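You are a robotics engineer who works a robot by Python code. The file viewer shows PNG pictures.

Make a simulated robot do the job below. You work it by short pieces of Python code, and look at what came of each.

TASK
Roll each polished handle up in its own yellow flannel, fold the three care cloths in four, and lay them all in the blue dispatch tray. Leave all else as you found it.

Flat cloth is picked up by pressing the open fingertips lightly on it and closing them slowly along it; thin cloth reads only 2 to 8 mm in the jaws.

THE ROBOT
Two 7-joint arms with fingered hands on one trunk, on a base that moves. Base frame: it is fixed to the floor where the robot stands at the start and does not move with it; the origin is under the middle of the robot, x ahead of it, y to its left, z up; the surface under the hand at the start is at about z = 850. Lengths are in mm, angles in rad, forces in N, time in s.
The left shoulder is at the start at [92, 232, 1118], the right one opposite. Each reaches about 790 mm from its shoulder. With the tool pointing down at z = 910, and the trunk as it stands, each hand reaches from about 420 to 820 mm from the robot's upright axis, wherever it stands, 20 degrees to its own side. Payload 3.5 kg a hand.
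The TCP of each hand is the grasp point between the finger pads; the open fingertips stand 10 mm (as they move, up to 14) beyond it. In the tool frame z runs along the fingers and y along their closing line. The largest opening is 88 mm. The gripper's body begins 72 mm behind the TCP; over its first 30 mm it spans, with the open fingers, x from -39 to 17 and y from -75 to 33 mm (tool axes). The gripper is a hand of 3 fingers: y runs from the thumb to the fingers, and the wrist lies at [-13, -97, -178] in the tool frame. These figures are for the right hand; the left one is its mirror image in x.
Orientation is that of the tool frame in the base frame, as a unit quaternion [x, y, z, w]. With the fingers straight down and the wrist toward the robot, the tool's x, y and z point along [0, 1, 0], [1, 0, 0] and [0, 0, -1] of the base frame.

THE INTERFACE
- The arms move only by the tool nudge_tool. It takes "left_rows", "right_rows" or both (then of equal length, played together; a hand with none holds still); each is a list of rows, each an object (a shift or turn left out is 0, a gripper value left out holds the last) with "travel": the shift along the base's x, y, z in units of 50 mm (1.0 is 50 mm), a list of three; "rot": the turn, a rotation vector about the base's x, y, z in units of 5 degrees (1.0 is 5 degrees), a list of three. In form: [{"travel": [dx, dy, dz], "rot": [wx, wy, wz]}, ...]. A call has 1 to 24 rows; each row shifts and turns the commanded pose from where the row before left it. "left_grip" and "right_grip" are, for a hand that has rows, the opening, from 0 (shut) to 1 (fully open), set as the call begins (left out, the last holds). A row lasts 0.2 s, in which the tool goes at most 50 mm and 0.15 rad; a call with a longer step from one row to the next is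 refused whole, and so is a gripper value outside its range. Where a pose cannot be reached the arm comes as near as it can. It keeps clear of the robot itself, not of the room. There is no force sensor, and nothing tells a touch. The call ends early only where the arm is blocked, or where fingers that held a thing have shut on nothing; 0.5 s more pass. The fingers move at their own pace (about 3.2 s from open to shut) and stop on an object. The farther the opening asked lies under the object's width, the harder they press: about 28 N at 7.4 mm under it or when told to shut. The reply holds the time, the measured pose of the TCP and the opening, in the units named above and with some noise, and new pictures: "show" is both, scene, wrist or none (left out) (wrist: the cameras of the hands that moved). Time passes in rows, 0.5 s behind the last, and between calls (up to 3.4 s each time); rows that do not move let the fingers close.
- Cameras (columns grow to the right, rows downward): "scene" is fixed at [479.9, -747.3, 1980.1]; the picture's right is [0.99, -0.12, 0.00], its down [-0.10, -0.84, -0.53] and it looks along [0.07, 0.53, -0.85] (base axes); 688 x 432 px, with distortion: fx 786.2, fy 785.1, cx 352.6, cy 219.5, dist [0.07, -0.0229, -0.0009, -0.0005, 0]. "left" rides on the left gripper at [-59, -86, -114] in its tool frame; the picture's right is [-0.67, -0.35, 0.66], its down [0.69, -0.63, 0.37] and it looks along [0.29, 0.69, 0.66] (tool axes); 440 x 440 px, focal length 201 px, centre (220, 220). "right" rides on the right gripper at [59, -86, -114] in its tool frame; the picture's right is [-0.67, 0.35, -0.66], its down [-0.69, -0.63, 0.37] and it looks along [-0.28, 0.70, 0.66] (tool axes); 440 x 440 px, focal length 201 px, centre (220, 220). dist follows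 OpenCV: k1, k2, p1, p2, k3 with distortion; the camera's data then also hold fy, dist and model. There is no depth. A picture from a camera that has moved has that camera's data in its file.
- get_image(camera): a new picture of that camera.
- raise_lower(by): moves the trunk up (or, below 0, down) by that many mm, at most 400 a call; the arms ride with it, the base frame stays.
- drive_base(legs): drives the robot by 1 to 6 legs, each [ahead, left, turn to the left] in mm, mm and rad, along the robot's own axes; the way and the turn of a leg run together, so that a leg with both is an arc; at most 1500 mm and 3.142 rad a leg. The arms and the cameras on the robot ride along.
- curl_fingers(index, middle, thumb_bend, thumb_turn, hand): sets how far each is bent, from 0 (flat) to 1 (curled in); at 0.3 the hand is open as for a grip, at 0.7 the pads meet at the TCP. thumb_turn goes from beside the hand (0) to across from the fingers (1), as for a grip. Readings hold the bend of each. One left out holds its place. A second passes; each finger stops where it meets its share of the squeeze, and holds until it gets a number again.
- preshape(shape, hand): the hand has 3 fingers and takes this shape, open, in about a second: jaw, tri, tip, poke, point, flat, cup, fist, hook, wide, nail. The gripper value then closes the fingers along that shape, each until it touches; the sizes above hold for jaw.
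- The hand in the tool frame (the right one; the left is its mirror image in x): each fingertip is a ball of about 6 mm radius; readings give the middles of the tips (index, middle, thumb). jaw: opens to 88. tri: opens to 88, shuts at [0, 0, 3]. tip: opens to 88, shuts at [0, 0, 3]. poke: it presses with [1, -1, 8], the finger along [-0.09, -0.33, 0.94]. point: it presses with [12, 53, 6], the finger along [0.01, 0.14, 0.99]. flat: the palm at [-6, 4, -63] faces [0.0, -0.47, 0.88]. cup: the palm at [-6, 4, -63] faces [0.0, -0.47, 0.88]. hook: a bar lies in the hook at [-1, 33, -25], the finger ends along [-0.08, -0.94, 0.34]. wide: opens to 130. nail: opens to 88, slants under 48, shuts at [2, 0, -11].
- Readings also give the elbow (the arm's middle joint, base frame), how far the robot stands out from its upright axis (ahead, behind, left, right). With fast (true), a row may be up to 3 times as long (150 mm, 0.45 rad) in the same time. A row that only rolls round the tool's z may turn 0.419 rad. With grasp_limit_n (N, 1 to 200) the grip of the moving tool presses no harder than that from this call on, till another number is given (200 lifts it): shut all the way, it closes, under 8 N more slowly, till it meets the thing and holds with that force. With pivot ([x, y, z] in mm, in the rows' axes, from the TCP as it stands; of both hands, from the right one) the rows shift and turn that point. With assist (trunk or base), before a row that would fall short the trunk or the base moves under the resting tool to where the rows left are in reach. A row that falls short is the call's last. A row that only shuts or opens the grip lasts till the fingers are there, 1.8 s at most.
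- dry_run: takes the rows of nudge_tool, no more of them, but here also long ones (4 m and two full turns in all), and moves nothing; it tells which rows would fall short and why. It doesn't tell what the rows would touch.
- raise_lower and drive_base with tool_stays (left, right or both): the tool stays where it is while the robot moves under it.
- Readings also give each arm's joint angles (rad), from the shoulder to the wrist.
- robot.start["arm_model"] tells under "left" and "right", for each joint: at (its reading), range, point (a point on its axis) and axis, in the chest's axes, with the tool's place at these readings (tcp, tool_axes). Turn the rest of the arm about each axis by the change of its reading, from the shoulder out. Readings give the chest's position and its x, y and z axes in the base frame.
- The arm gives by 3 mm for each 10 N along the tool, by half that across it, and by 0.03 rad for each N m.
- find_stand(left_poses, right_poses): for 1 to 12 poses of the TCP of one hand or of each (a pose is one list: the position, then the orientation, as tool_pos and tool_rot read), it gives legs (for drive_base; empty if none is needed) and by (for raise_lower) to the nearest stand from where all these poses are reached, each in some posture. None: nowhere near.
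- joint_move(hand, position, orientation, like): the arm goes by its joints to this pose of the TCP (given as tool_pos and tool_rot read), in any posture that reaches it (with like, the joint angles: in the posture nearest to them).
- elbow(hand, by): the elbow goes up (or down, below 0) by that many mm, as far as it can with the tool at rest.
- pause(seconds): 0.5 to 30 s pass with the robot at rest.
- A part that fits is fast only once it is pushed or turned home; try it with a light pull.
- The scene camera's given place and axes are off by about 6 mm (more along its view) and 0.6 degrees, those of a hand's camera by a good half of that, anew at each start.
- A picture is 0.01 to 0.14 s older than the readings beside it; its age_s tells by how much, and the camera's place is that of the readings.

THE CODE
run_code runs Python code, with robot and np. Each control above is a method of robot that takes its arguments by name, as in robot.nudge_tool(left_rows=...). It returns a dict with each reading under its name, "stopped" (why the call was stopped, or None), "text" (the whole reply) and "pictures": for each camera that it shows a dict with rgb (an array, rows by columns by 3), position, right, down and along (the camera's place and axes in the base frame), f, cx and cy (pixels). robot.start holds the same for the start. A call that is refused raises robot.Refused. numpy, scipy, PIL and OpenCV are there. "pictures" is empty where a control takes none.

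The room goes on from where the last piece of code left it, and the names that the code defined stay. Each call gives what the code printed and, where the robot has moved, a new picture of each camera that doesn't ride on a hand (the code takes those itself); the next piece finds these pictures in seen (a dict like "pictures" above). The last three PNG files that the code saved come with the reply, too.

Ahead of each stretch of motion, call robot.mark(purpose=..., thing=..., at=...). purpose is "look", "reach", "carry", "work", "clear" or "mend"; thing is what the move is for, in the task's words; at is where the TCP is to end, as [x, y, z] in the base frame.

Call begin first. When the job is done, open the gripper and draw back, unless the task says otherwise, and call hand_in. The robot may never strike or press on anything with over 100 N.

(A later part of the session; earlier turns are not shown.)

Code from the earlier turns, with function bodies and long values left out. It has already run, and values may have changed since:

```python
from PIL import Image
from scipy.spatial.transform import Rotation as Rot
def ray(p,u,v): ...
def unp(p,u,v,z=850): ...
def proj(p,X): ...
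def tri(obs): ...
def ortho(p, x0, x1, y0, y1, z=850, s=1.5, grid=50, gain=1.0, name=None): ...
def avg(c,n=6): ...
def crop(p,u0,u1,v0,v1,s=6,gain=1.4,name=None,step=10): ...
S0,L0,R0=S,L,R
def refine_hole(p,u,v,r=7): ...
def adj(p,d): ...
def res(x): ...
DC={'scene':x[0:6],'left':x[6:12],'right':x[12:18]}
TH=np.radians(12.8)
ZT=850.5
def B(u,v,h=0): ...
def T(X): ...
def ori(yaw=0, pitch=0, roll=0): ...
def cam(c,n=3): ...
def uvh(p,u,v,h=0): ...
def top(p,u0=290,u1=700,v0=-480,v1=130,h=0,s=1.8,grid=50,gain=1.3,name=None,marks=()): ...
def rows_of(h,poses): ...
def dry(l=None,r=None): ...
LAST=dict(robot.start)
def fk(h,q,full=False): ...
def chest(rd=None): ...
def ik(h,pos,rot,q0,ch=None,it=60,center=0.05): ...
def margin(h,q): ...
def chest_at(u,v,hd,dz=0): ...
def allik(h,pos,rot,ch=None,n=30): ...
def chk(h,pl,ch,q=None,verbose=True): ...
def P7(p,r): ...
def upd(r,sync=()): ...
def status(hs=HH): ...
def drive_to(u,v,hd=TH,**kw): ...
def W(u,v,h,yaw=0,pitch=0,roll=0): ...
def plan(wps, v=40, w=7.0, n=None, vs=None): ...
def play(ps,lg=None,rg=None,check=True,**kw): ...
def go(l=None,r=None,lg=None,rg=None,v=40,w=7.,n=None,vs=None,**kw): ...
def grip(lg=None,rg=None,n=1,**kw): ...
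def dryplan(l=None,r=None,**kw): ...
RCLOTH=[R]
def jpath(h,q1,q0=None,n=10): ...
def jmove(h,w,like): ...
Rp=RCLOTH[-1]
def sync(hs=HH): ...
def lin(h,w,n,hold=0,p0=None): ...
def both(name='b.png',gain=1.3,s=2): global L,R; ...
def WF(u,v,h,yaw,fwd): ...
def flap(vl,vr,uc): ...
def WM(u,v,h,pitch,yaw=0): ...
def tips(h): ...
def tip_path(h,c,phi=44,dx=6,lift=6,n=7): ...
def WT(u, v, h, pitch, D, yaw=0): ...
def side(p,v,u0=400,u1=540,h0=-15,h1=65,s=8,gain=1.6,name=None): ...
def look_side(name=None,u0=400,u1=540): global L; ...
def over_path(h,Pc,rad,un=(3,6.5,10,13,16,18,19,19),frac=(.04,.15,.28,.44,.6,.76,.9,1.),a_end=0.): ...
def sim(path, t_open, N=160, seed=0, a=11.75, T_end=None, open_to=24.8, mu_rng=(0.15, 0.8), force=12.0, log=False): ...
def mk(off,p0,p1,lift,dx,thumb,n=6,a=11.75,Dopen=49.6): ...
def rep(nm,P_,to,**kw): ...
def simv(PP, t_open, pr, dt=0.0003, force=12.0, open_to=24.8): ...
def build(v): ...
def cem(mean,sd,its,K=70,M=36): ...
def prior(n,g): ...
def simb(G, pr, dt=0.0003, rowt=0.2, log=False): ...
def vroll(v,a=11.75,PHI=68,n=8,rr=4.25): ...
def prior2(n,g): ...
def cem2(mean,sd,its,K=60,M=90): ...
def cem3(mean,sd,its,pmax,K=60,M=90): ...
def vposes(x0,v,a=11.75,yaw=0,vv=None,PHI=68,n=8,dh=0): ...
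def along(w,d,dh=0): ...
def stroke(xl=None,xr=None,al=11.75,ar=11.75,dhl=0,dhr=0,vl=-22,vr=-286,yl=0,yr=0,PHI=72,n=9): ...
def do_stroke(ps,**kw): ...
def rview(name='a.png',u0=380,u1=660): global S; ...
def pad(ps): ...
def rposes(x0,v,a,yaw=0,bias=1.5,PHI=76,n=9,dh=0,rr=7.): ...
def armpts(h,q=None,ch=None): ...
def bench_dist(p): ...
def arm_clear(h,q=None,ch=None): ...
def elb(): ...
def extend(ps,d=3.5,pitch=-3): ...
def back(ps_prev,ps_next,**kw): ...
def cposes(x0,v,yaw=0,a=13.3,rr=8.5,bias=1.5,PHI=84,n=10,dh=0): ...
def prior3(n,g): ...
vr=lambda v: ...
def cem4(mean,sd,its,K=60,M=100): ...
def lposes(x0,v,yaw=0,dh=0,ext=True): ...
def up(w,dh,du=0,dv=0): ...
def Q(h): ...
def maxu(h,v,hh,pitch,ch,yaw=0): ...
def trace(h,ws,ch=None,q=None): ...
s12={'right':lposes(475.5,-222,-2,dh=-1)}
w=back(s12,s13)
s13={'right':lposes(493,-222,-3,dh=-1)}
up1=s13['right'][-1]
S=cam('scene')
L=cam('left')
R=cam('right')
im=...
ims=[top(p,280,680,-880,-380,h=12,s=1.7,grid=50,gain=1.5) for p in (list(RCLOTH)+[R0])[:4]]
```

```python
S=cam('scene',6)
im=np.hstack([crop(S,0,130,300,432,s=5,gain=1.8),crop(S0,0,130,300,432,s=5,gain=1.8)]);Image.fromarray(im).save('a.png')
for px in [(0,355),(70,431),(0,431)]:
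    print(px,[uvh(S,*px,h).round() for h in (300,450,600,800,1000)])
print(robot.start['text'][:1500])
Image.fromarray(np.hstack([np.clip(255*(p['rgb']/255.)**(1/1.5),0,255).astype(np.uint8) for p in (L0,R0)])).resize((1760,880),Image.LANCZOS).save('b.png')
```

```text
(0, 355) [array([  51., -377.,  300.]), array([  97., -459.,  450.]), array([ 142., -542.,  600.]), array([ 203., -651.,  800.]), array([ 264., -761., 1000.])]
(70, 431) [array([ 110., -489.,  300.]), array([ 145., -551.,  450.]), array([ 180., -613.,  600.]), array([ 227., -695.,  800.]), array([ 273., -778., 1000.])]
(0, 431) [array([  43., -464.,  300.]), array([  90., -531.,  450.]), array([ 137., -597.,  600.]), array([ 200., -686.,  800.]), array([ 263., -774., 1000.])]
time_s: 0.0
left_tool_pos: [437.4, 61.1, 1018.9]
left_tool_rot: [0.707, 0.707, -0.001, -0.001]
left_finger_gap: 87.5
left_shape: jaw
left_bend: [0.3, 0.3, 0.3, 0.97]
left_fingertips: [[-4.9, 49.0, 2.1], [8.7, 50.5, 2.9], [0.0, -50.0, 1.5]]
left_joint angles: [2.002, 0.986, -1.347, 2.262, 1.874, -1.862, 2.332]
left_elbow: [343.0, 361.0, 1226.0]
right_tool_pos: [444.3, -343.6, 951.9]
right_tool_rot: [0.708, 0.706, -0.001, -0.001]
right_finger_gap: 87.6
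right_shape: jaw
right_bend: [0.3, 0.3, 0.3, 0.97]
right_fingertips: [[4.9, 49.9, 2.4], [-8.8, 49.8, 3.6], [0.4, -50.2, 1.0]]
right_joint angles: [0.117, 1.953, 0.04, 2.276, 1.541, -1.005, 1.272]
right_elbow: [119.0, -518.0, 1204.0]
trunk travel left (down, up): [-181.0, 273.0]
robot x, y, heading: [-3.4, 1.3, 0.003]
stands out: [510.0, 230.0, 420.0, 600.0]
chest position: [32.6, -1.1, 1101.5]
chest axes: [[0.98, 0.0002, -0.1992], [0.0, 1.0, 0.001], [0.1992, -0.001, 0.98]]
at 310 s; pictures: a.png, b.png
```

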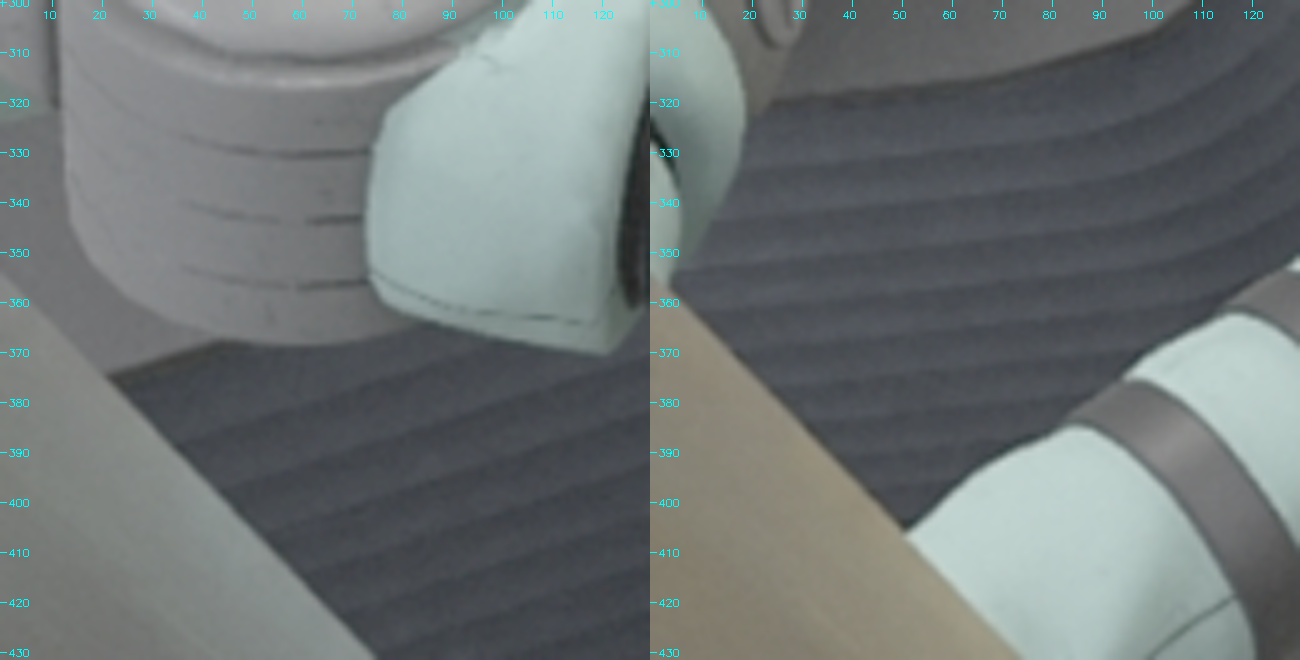

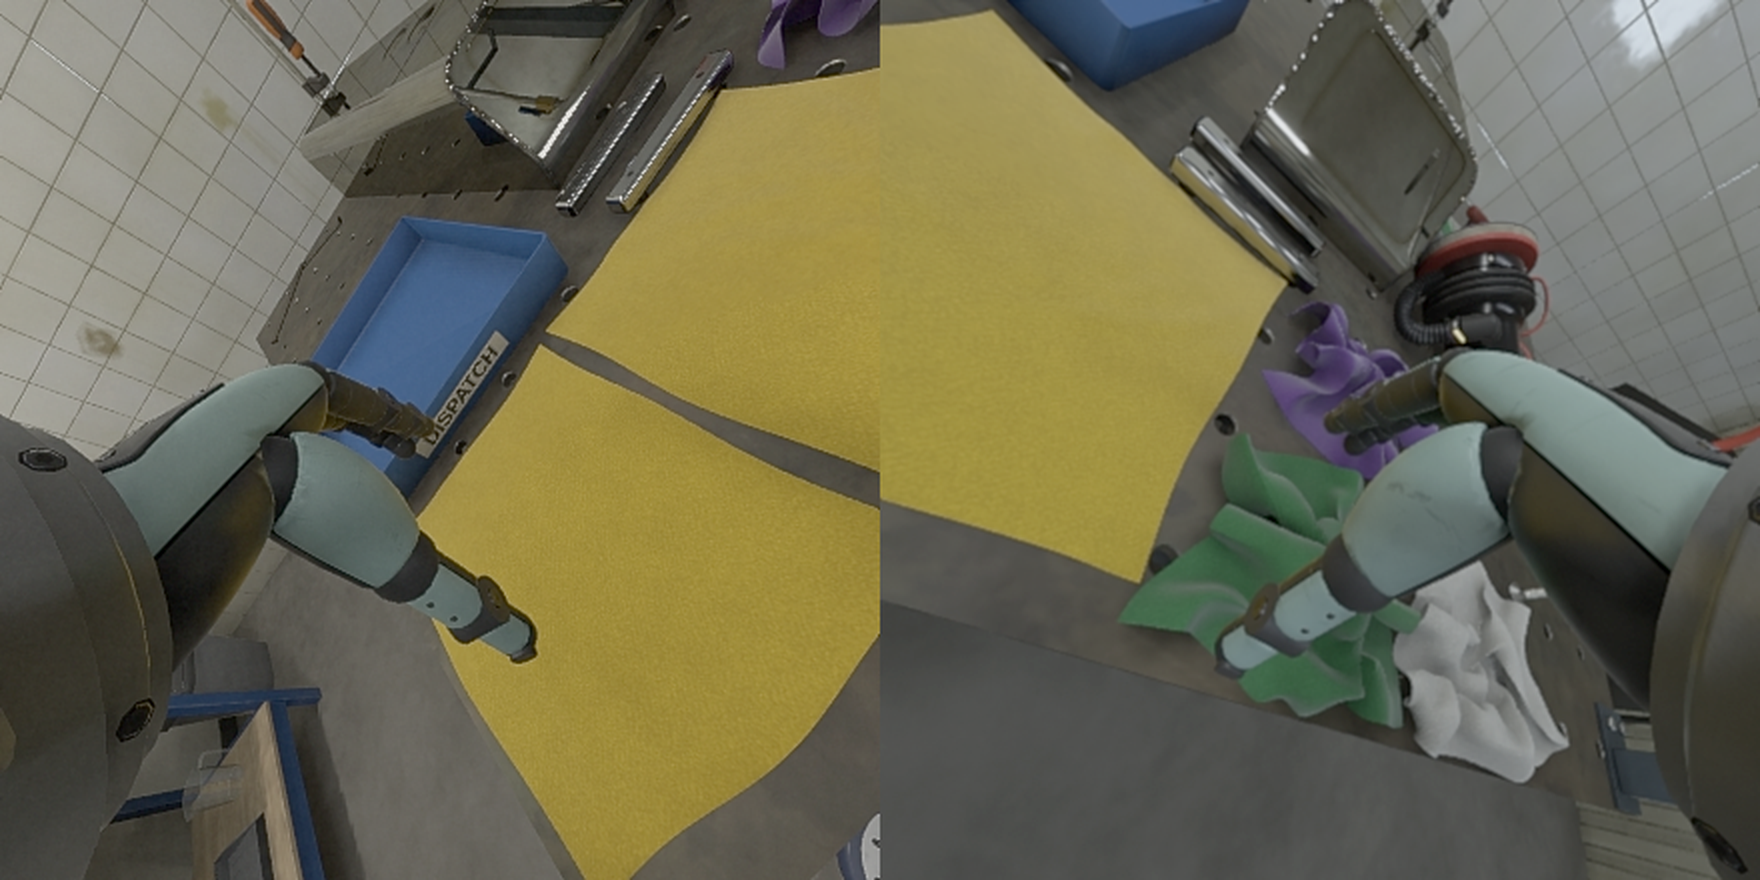

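```python
c0=T(S['position']);d=uvh(S,0,355,300)[:2]-c0[:2];d/=np.linalg.norm(d);print(c0.round(),d)
def vis(p,X):
    X=np.array(X);z=(X-p['position'])@np.array(p['along']);uv=proj(p,X[None])[0]
    return z>10 and 0<=uv[0]<p['rgb'].shape[1] and 0<=uv[1]<p['rgb'].shape[0]
L=cam('left');R=cam('right')
for nm,p in [('R0',R0),('RC0',RCLOTH[0]),('L0',L0),('L',L),('R',R)]:
    print(nm,[(dd,[h for h in range(-850,1100,50) if vis(p,B(*(c0[:2]+d*dd),h))][::6]) for dd in (50,100,150,200,300)])
crop(R0,280,440,300,440,s=7,gain=1.8,name='a.png')
```

```text
[ 303. -831. 1128.] [-0.49  0.87]
R0 [(50, [-850, -550, -250, 50]), (100, [-850, -550, -250]), (150, [-850, -550, -250]), (200, [-850, -550, -250]), (300, [-850, -550])]
RC0 [(50, [-850, -550]), (100, [-850, -550]), (150, [-850, -550]), (200, [-850, -550]), (300, [-850])]
L0 [(50, []), (100, []), (150, []), (200, []), (300, [])]
L [(50, []), (100, []), (150, []), (200, []), (300, [])]
R [(50, [-850, -550]), (100, [-850, -550]), (150, [-850, -550]), (200, [-850, -550]), (300, [-850, -550])]
at 310 s; pictures: a.png
```

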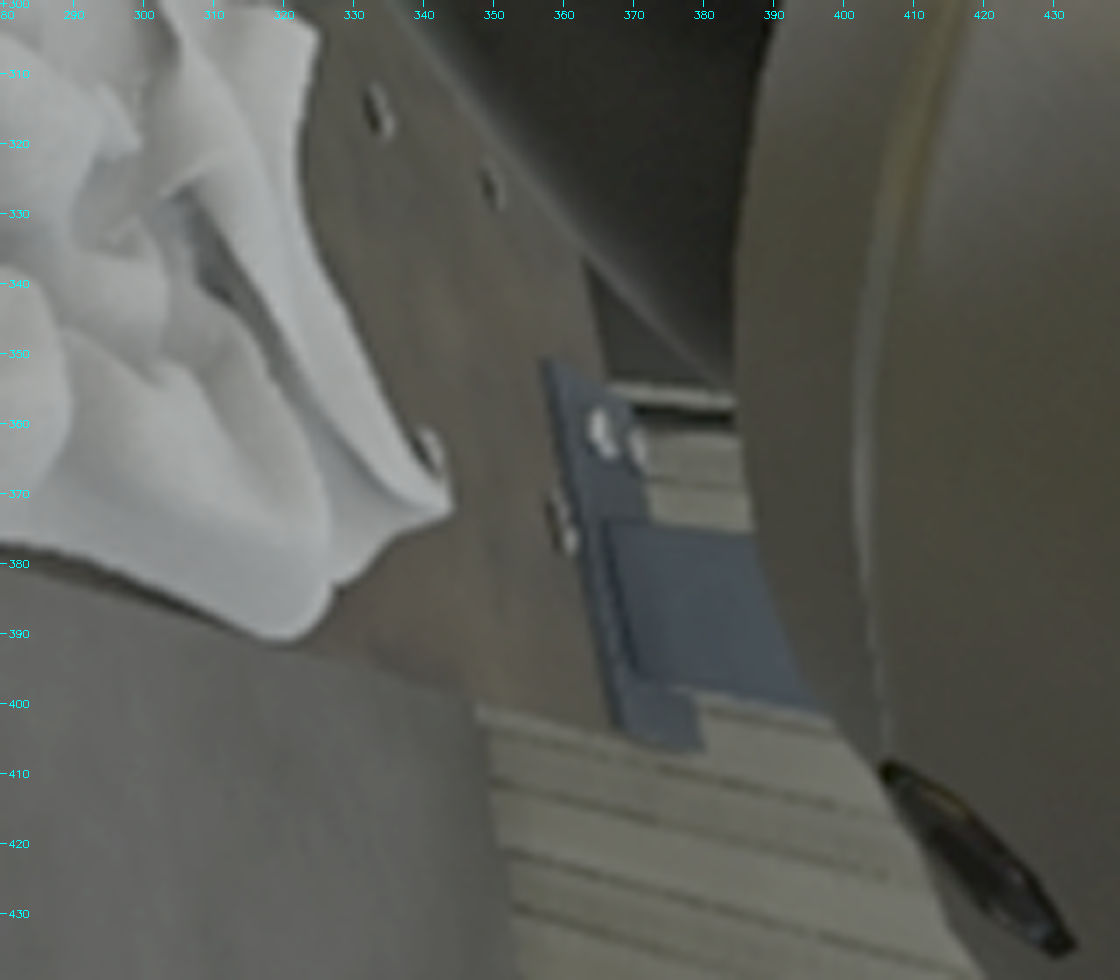

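```python
def camat(h,w):
    p0=L if h=='left' else R
    pos=np.array(LAST[h+'_tool_pos']);r=Rot.from_quat(LAST[h+'_tool_rot']);dR=w[1]*r.inv()
    q=dict(p0);q['position']=w[0]+dR.apply(np.array(p0['position'])-pos)
    for k in ('right','down','along'): q[k]=dR.apply(np.array(p0[k]))
    return q
pts=[(54,-390,600),(54,-390,800),(142,-542,600),(142,-542,900),(250,-740,700),(250,-740,1000),(370,-950,800)]
for yaw,pitch in [(-90,30),(-90,45),(-105,45),(-105,55),(-120,45)]:
    w=W(520,-10,190,yaw,pitch);q=camat('left',w)
    print(yaw,pitch,[tuple(proj(q,B(*x)[None])[0].round().astype(int)) for x in pts],trace('left',lin('left',w,6))[0])
```

```text
-90 30 [(np.int64(235), np.int64(-271)), (np.int64(112), np.int64(-471)), (np.int64(205), np.int64(-86)), (np.int64(84), np.int64(-240)), (np.int64(165), np.int64(-13)), (np.int64(80), np.int64(-107)), (np.int64(143), np.int64(30))] [  0.     0.     0.51 220.64]
-90 45 [(np.int64(274), np.int64(-112)), (np.int64(202), np.int64(-179)), (np.int64(249), np.int64(-1)), (np.int64(173), np.int64(-72)), (np.int64(215), np.int64(53)), (np.int64(161), np.int64(2)), (np.int64(195), np.int64(87))] [  0.     0.     0.45 160.83]
-105 45 [(np.int64(240), np.int64(-5)), (np.int64(187), np.int64(-56)), (np.int64(219), np.int64(64)), (np.int64(157), np.int64(4)), (np.int64(188), np.int64(101)), (np.int64(140), np.int64(55)), (np.int64(167), np.int64(127))] [  0.     0.     0.15 174.3 ]
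-105 55 [(np.int64(265), np.int64(35)), (np.int64(220), np.int64(0)), (np.int64(244), np.int64(94)), (np.int64(193), np.int64(48)), (np.int64(215), np.int64(128)), (np.int64(175), np.int64(90)), (np.int64(195), np.int64(151))] [  0.     0.     0.09 144.86]
-120 45 [(np.int64(213), np.int64(59)), (np.int64(168), np.int64(16)), (np.int64(192), np.int64(109)), (np.int64(137), np.int64(55)), (np.int64(160), np.int64(138)), (np.int64(115), np.int64(93)), (np.int64(136), np.int64(160))] [ 40.21   0.21   0.02 197.83]
at 310 s; pictures: none, as the robot has not moved
```

```python
g4=WM(522,-222,8.2,3,-3)
robot.mark(purpose='reach',thing='rolled flannel 2 (left hand); right hand toward the care cloths',at=g4[0].tolist())
go(r=[W(525,-260,120,12,-12),W(480,-330,170,45,3)],l=[W(550,45,155,-30,8),W(535,10,130,-12,5)],lg=44,rg=46,v=35)
t0=LAST['time_s']
r=drive_to(65,-290);print(r['stopped'],LAST['time_s']-t0,T([*LAST['robot x, y, heading'][:2],ZT]),LAST['robot x, y, heading'][2]-TH)
status();elb()
```

```text
stopped in leg 1: the robot was blocked (the scanner: something stands in an arm's way); the commanded pose is now the measured one 6.0 [  63.35 -274.56    0.  ] -0.0034021442552741865
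left uvh [ 536.3 -137.4  131.5] err [0. 0. 0.] rot err [0. 0. 0.] gap 43.0 bend [0.5, 0.5, 0.52, 1.0] 
     tips [[563.1, -148.5, 130.8], [565.4, -134.4, 131.1], [509.1, -131.0, 127.2]] q [1.429, 1.182, -1.346, 2.253, 1.189, -1.395, 1.778]
right uvh [ 479.5 -476.9  170. ] err [0. 0. 0.] rot err [0. 0. 0.] gap 43.4 bend [0.49, 0.49, 0.5, 1.0] 
     tips [[495.9, -453.4, 167.6], [507.0, -463.0, 167.5], [458.6, -497.0, 165.7]] q [0.976, 1.504, -0.77, 2.306, 1.7, -1.049, 0.625]
elbows [array([345., 170., 352.]), array([ 241., -792.,  344.])] [302, 344]
at 319 s; pictures: scene
```

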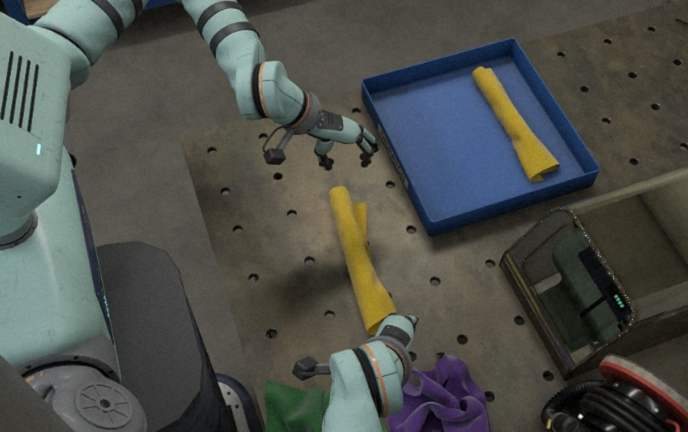

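```python
print('reach',maxu('left',-62,60,25,chest()),maxu('left',-62,18,20,chest()))
go(l=[up(g4,48)],v=30)
status()
S=cam('scene');L=cam('left')
im=np.vstack([top(S,440,620,-420,-40,h=18,s=2.6,grid=20),top(L,440,620,-420,-40,h=18,s=2.6,grid=20,gain=1.4)]);Image.fromarray(im).save('a.png');both('b.png')
```

```text
reach (855, 0.44, 0.47) (835, 0.45, 0.48)
left uvh [ 521.8 -222.8   59.3] err [-0.  -0.8  0.1] rot err [-0.1  0.1 -0.1] gap 43.0 bend [0.5, 0.5, 0.52, 1.0] 
     tips [[550.0, -229.5, 57.6], [550.1, -215.3, 57.8], [492.9, -221.0, 55.4]] q [1.393, 0.773, -1.447, 2.098, 1.152, -1.726, 2.224]
right uvh [ 479.5 -477.4  169.9] err [-0.  -0.5 -0.1] rot err [0. 0. 0.] gap 43.4 bend [0.49, 0.49, 0.5, 1.0] 
     tips [[495.9, -453.9, 167.5], [507.0, -463.5, 167.4], [458.6, -497.5, 165.6]] q [0.976, 1.506, -0.768, 2.307, 1.7, -1.049, 0.625]
at 320 s; pictures: scene, a.png, b.png
```

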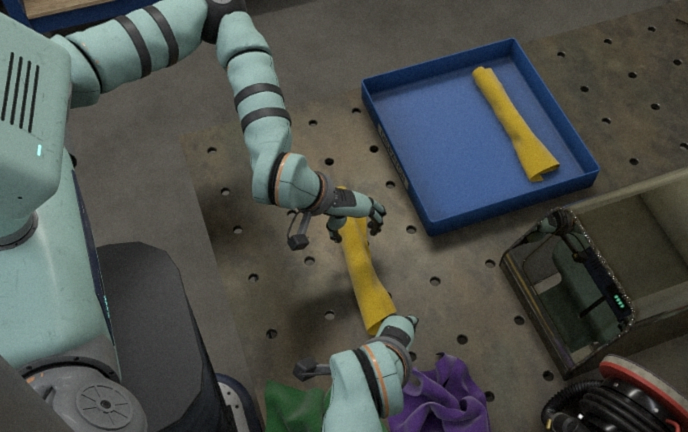

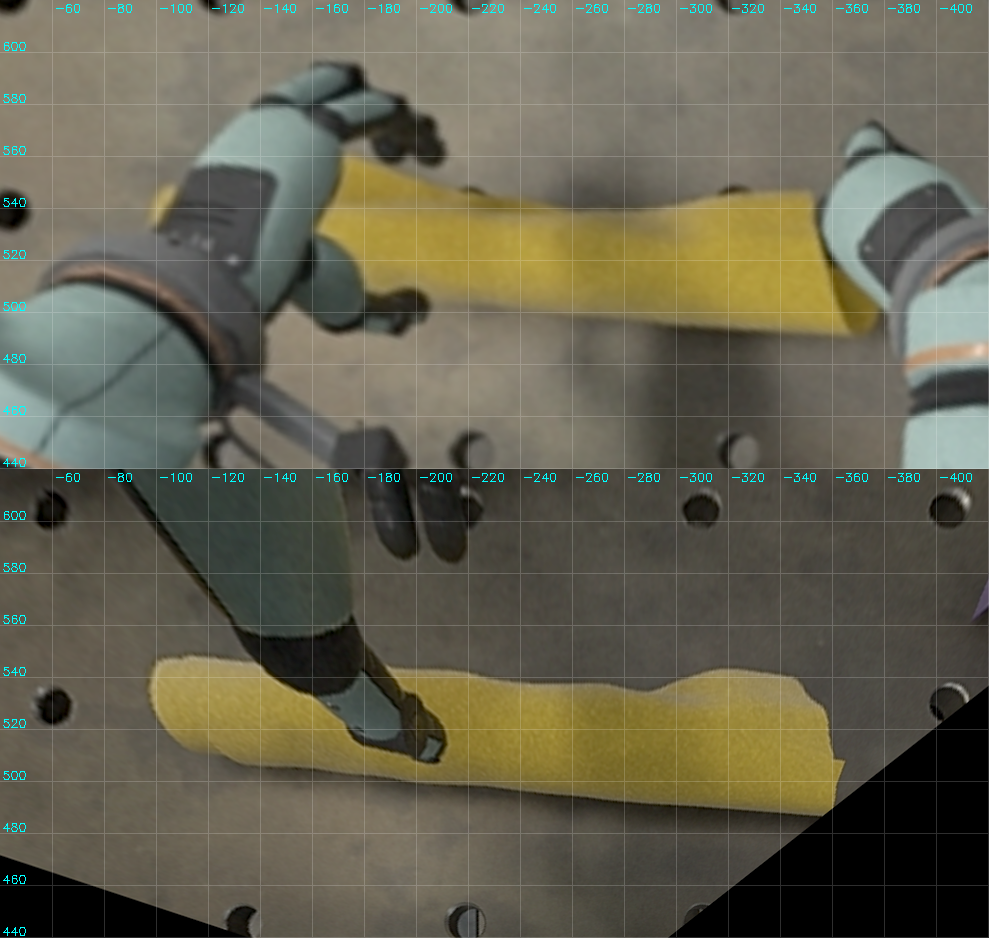

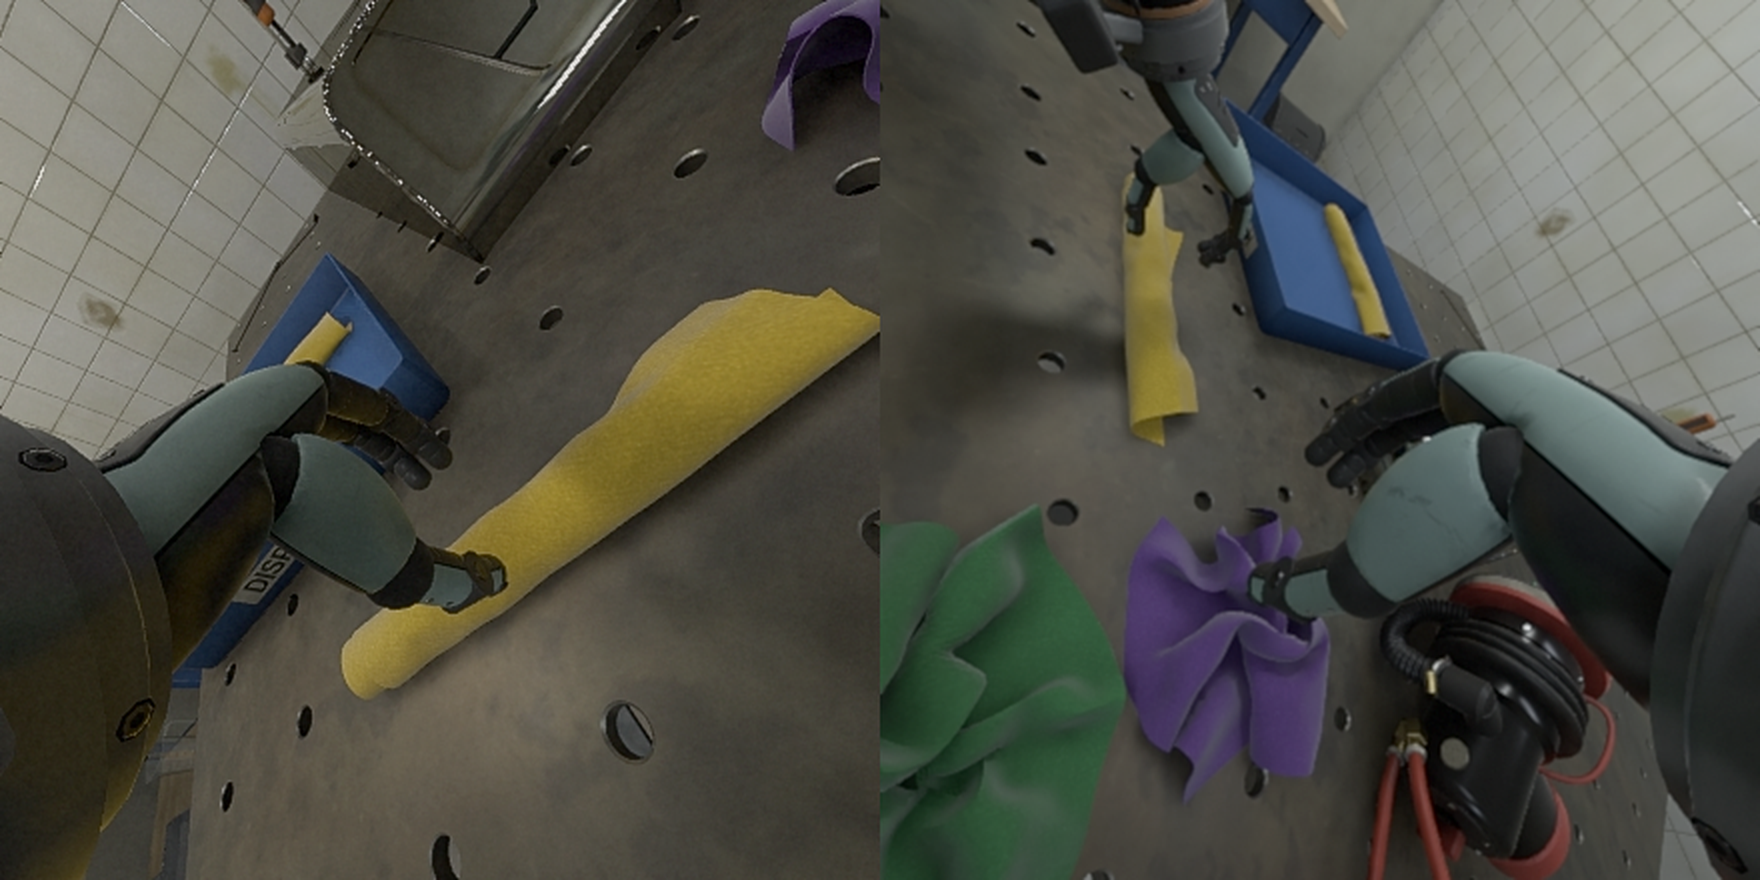

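```python
RCLOTH.append(R)
g4=WM(521,-221,8.2,3,-3)
wl=[WM(523,-220,24,4,-3),WM(565,-160,115,9,-1),WM(700,-70,135,17,1),WM(830,-52,105,25,2),WM(853,-52,70,26,2),WM(835,-52,40,23,2),WM(812,-52,15.5,19,2)];vs=[10,36,42,36,16,13,10]
go(l=[g4],v=14)
dryplan(l=wl,vs=vs)
grip(lg=0,n=5,grasp_limit_n=200)
t1=tips('left');D=np.linalg.norm(t1[0]-t1[1]);print(np.round(t1,1),D)
assert 28<D<40
robot.mark(purpose='carry',thing='rolled flannel 2 to the blue dispatch tray',at=wl[-1][0].tolist())
go(l=wl,vs=vs)
status()
S=cam('scene');top(S,620,980,-300,150,h=15,s=3,grid=20,name='a.png');both('b.png')
```

```text
23 rows: ['every row is in reach', 'left fingertips at the last pose, as now bent (base frame): [[831.0, 131.0, 875.0], [827.0, 145.0, 875.0], [777.0, 122.0, 857.0]]']
[[ 533.5 -219.3    9.6]
 [ 502.1 -220.     8.5]] 31.399721336343006
left uvh [813.6 -51.5  21.4] err [2.6 0.5 3.1] rot err [ 0.2 -0.3 -0. ] gap 3.6 bend [0.6, 0.67, 0.65, 0.97] 
     tips [[828.3, -55.2, 21.4], [823.2, -39.5, 21.5], [800.1, -60.6, 11.4]] q [1.299, 0.644, -1.368, 0.846, 0.738, -0.599, 1.319]
right uvh [ 479.4 -477.3  169.7] err [-0.1 -0.4 -0.3] rot err [ 0.   0.  -0.1] gap 43.4 bend [0.49, 0.49, 0.5, 1.0] 
     tips [[495.9, -453.9, 167.3], [507.0, -463.5, 167.2], [458.5, -497.4, 165.4]] q [0.976, 1.506, -0.768, 2.307, 1.7, -1.047, 0.627]
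at 331 s; pictures: scene, a.png, b.png
```

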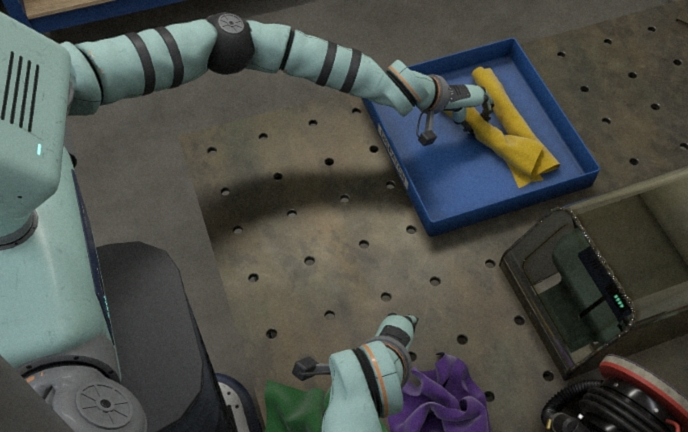

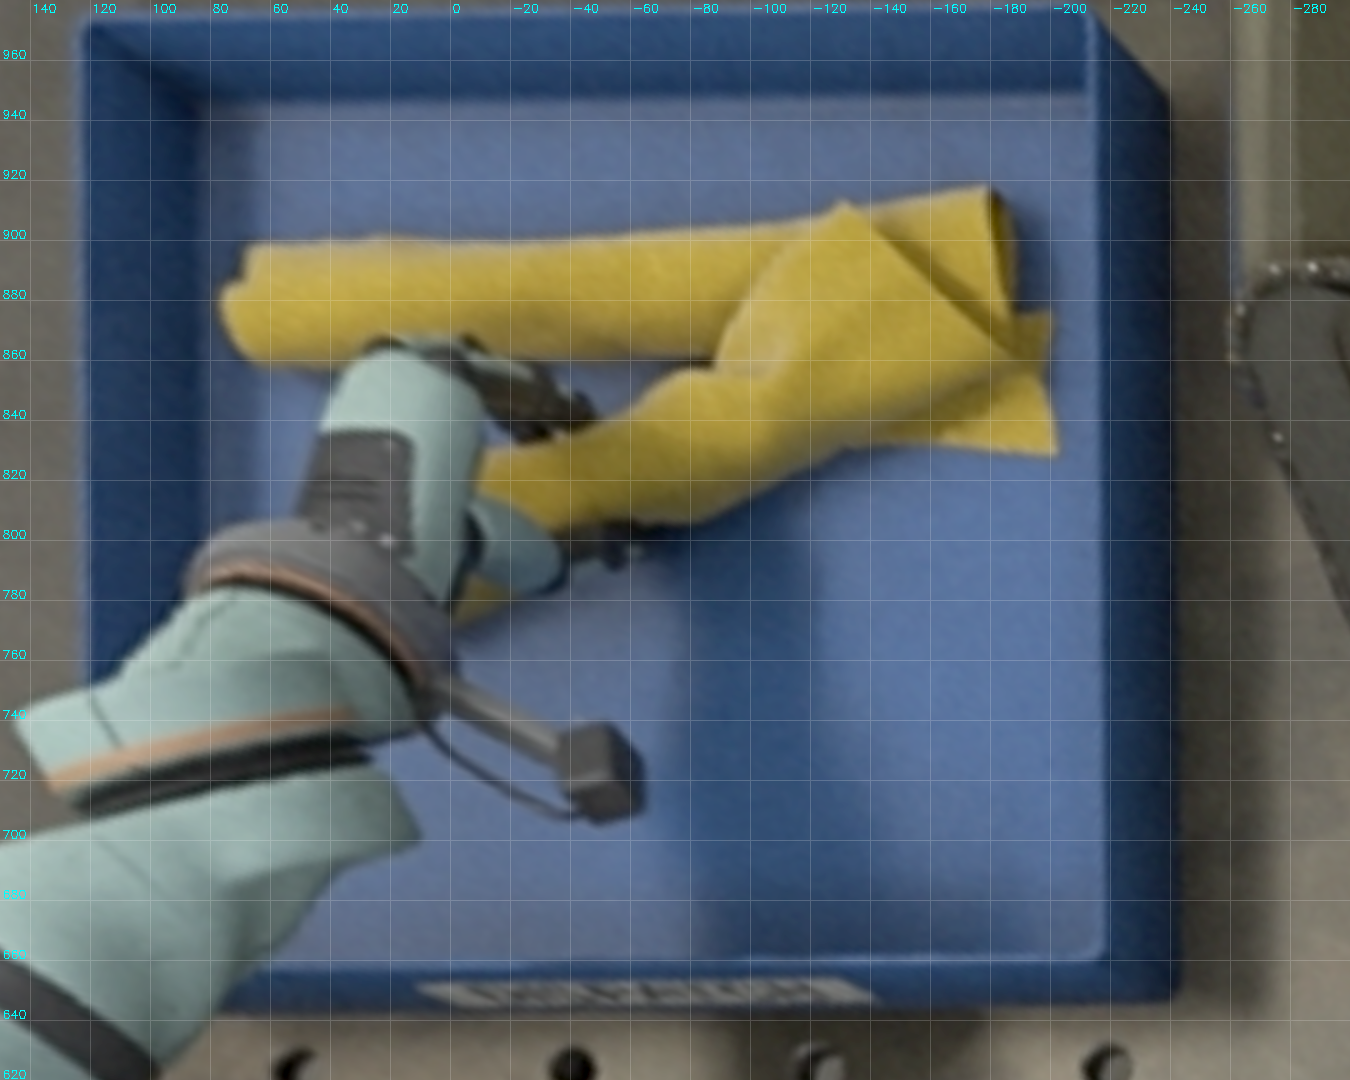

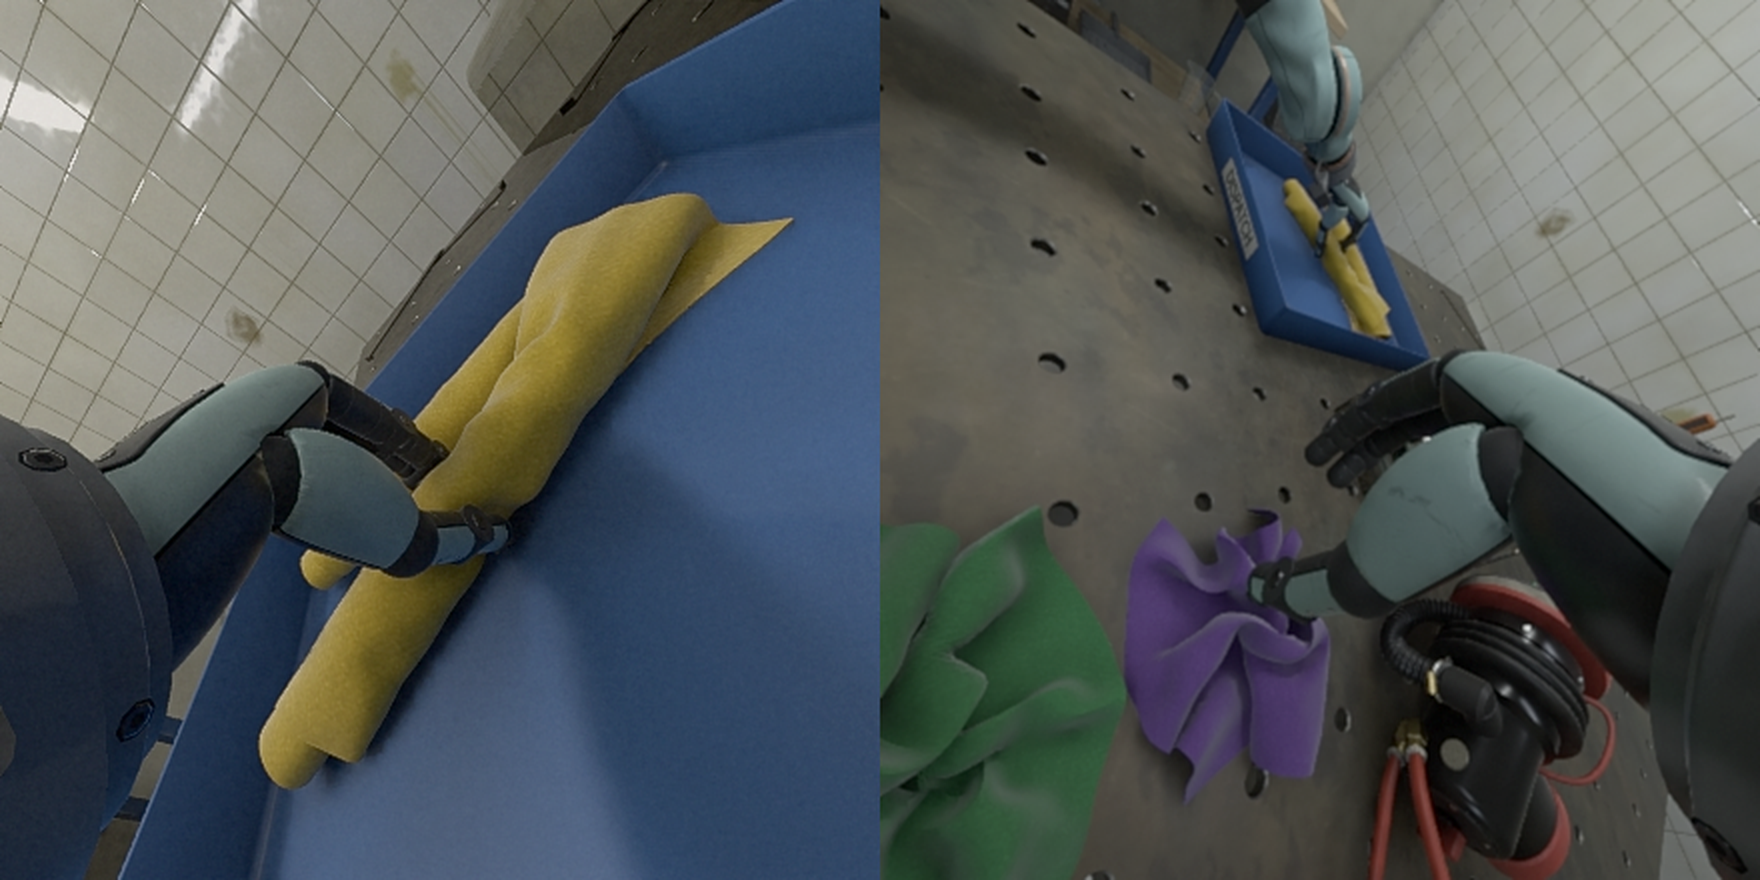

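```python
robot.mark(purpose='mend',thing='rolled flannel 2: free its end from roll 1 and lay it parallel',at=B(800,-52,18).tolist())
r1=go(l=[WM(810,-52,30,19,0),WM(812,-52,62,20,-8)],vs=[10,14],show='both')
status()
S=adj(r1['pictures']['scene'],DC['scene']);L=adj(r1['pictures']['left'],DC['left'])
top(S,620,980,-300,150,h=58,s=3,grid=20,name='a.png');Image.fromarray(L['rgb']).resize((880,880),Image.LANCZOS).save('b.png')
```

```text
left uvh [811.8 -51.6  63.5] err [ 0.8  0.2 -1.3] rot err [-0.1  0.   0. ] gap 4.4 bend [0.61, 0.65, 0.66, 0.96] 
     tips [[825.7, -58.2, 63.6], [823.0, -48.5, 63.4], [795.0, -59.0, 53.5]] q [1.381, 0.77, -1.464, 0.958, 0.967, -0.449, 1.045]
right uvh [ 479.7 -476.8  170. ] err [0.2 0.1 0. ] rot err [0. 0. 0.] gap 43.4 bend [0.49, 0.49, 0.5, 1.0] 
     tips [[496.1, -453.4, 167.6], [507.2, -463.0, 167.5], [458.8, -497.0, 165.7]] q [0.976, 1.508, -0.768, 2.309, 1.7, -1.047, 0.627]
at 333 s; pictures: scene, a.png, b.png
```

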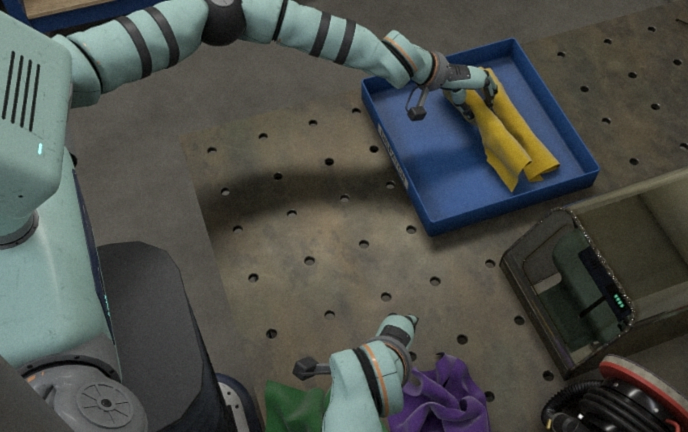

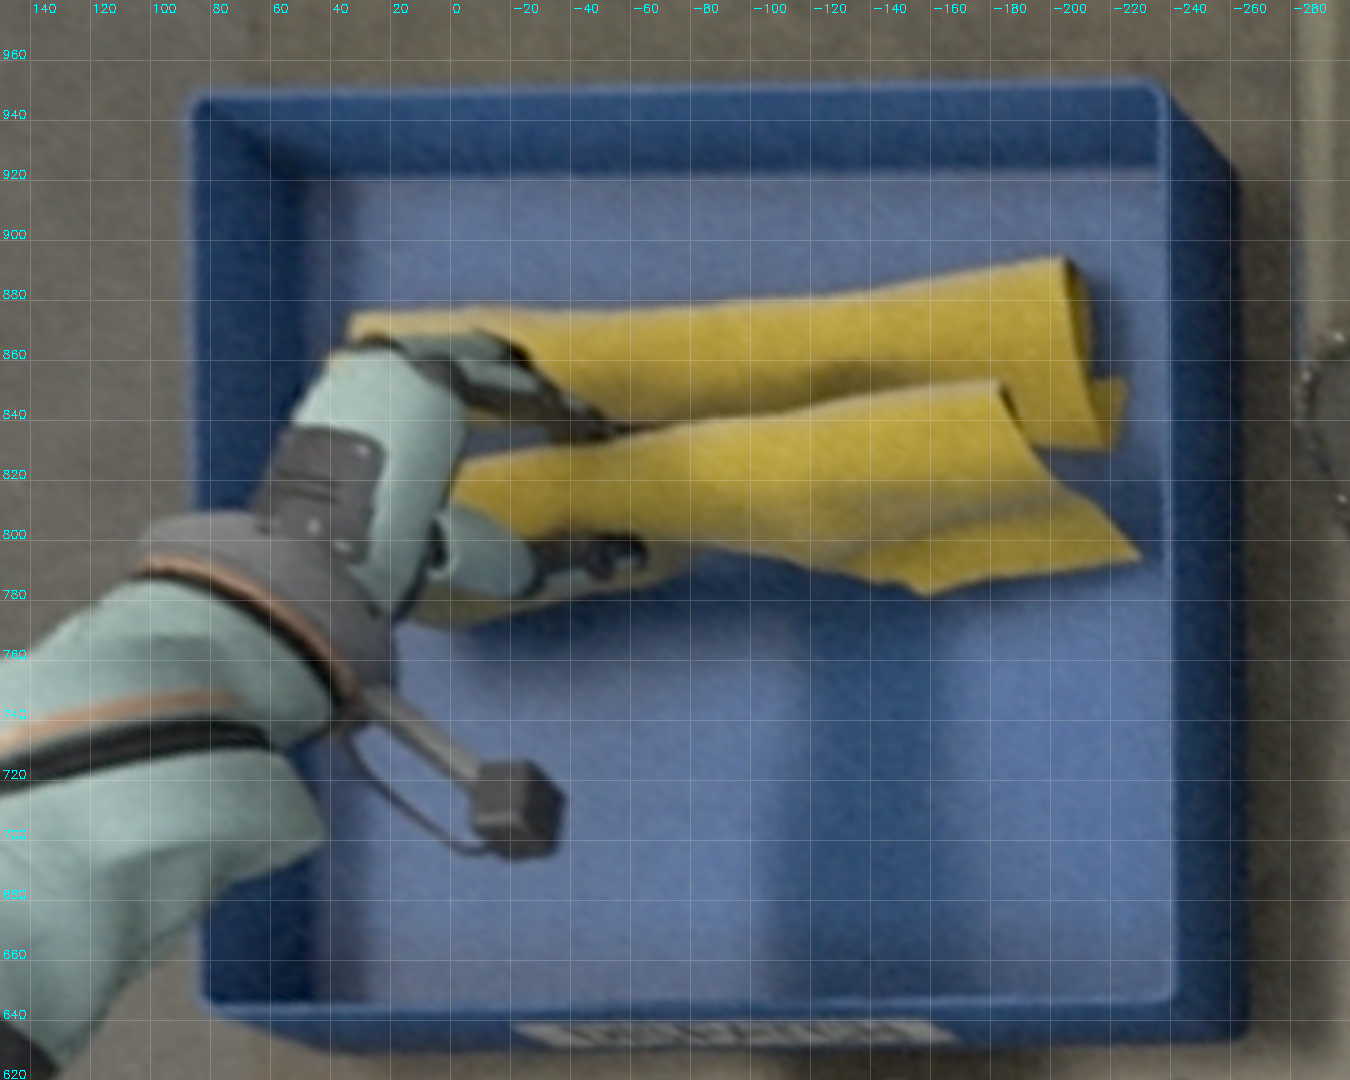

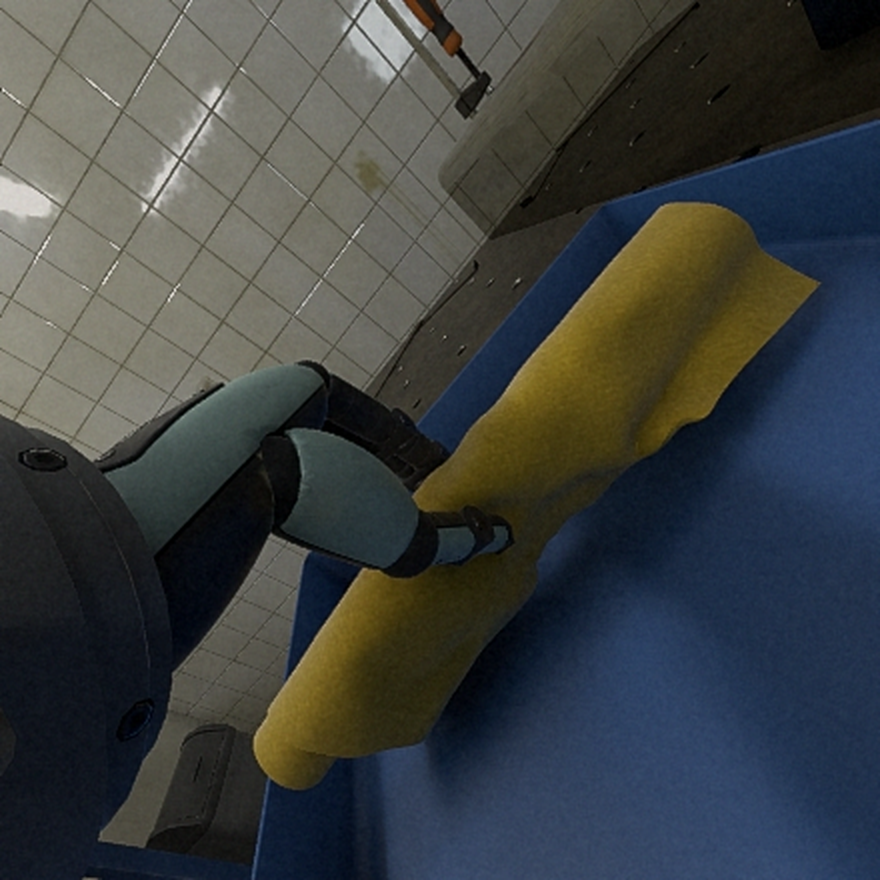

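```python
wl=[WM(832,-52,70,23,-17),WM(822,-52,50,21,-18),WM(806,-52,30,18,-18),WM(790,-52,15,14,-17)]
go(l=wl,vs=[12,14,12,9])
status()
S=cam('scene');top(S,620,980,-300,150,h=15,s=3,grid=20,name='a.png');both('b.png')
```

```text
left uvh [791.5 -51.5  20.6] err [2.1 0.3 2.7] rot err [-0.1  0.1  0. ] gap 4.6 bend [0.6, 0.65, 0.66, 0.96] 
     tips [[804.4, -60.6, 18.8], [804.2, -50.3, 19.4], [774.1, -55.7, 13.0]] q [1.412, 0.735, -1.679, 0.85, 1.693, -0.279, 0.311]
right uvh [ 479.5 -477.4  169.7] err [-0.  -0.5 -0.3] rot err [ 0.   0.  -0.1] gap 43.4 bend [0.49, 0.49, 0.5, 1.0] 
     tips [[496.0, -454.0, 167.3], [507.0, -463.6, 167.2], [458.5, -497.5, 165.4]] q [0.974, 1.504, -0.77, 2.307, 1.696, -1.047, 0.625]
at 338 s; pictures: scene, a.png, b.png
```

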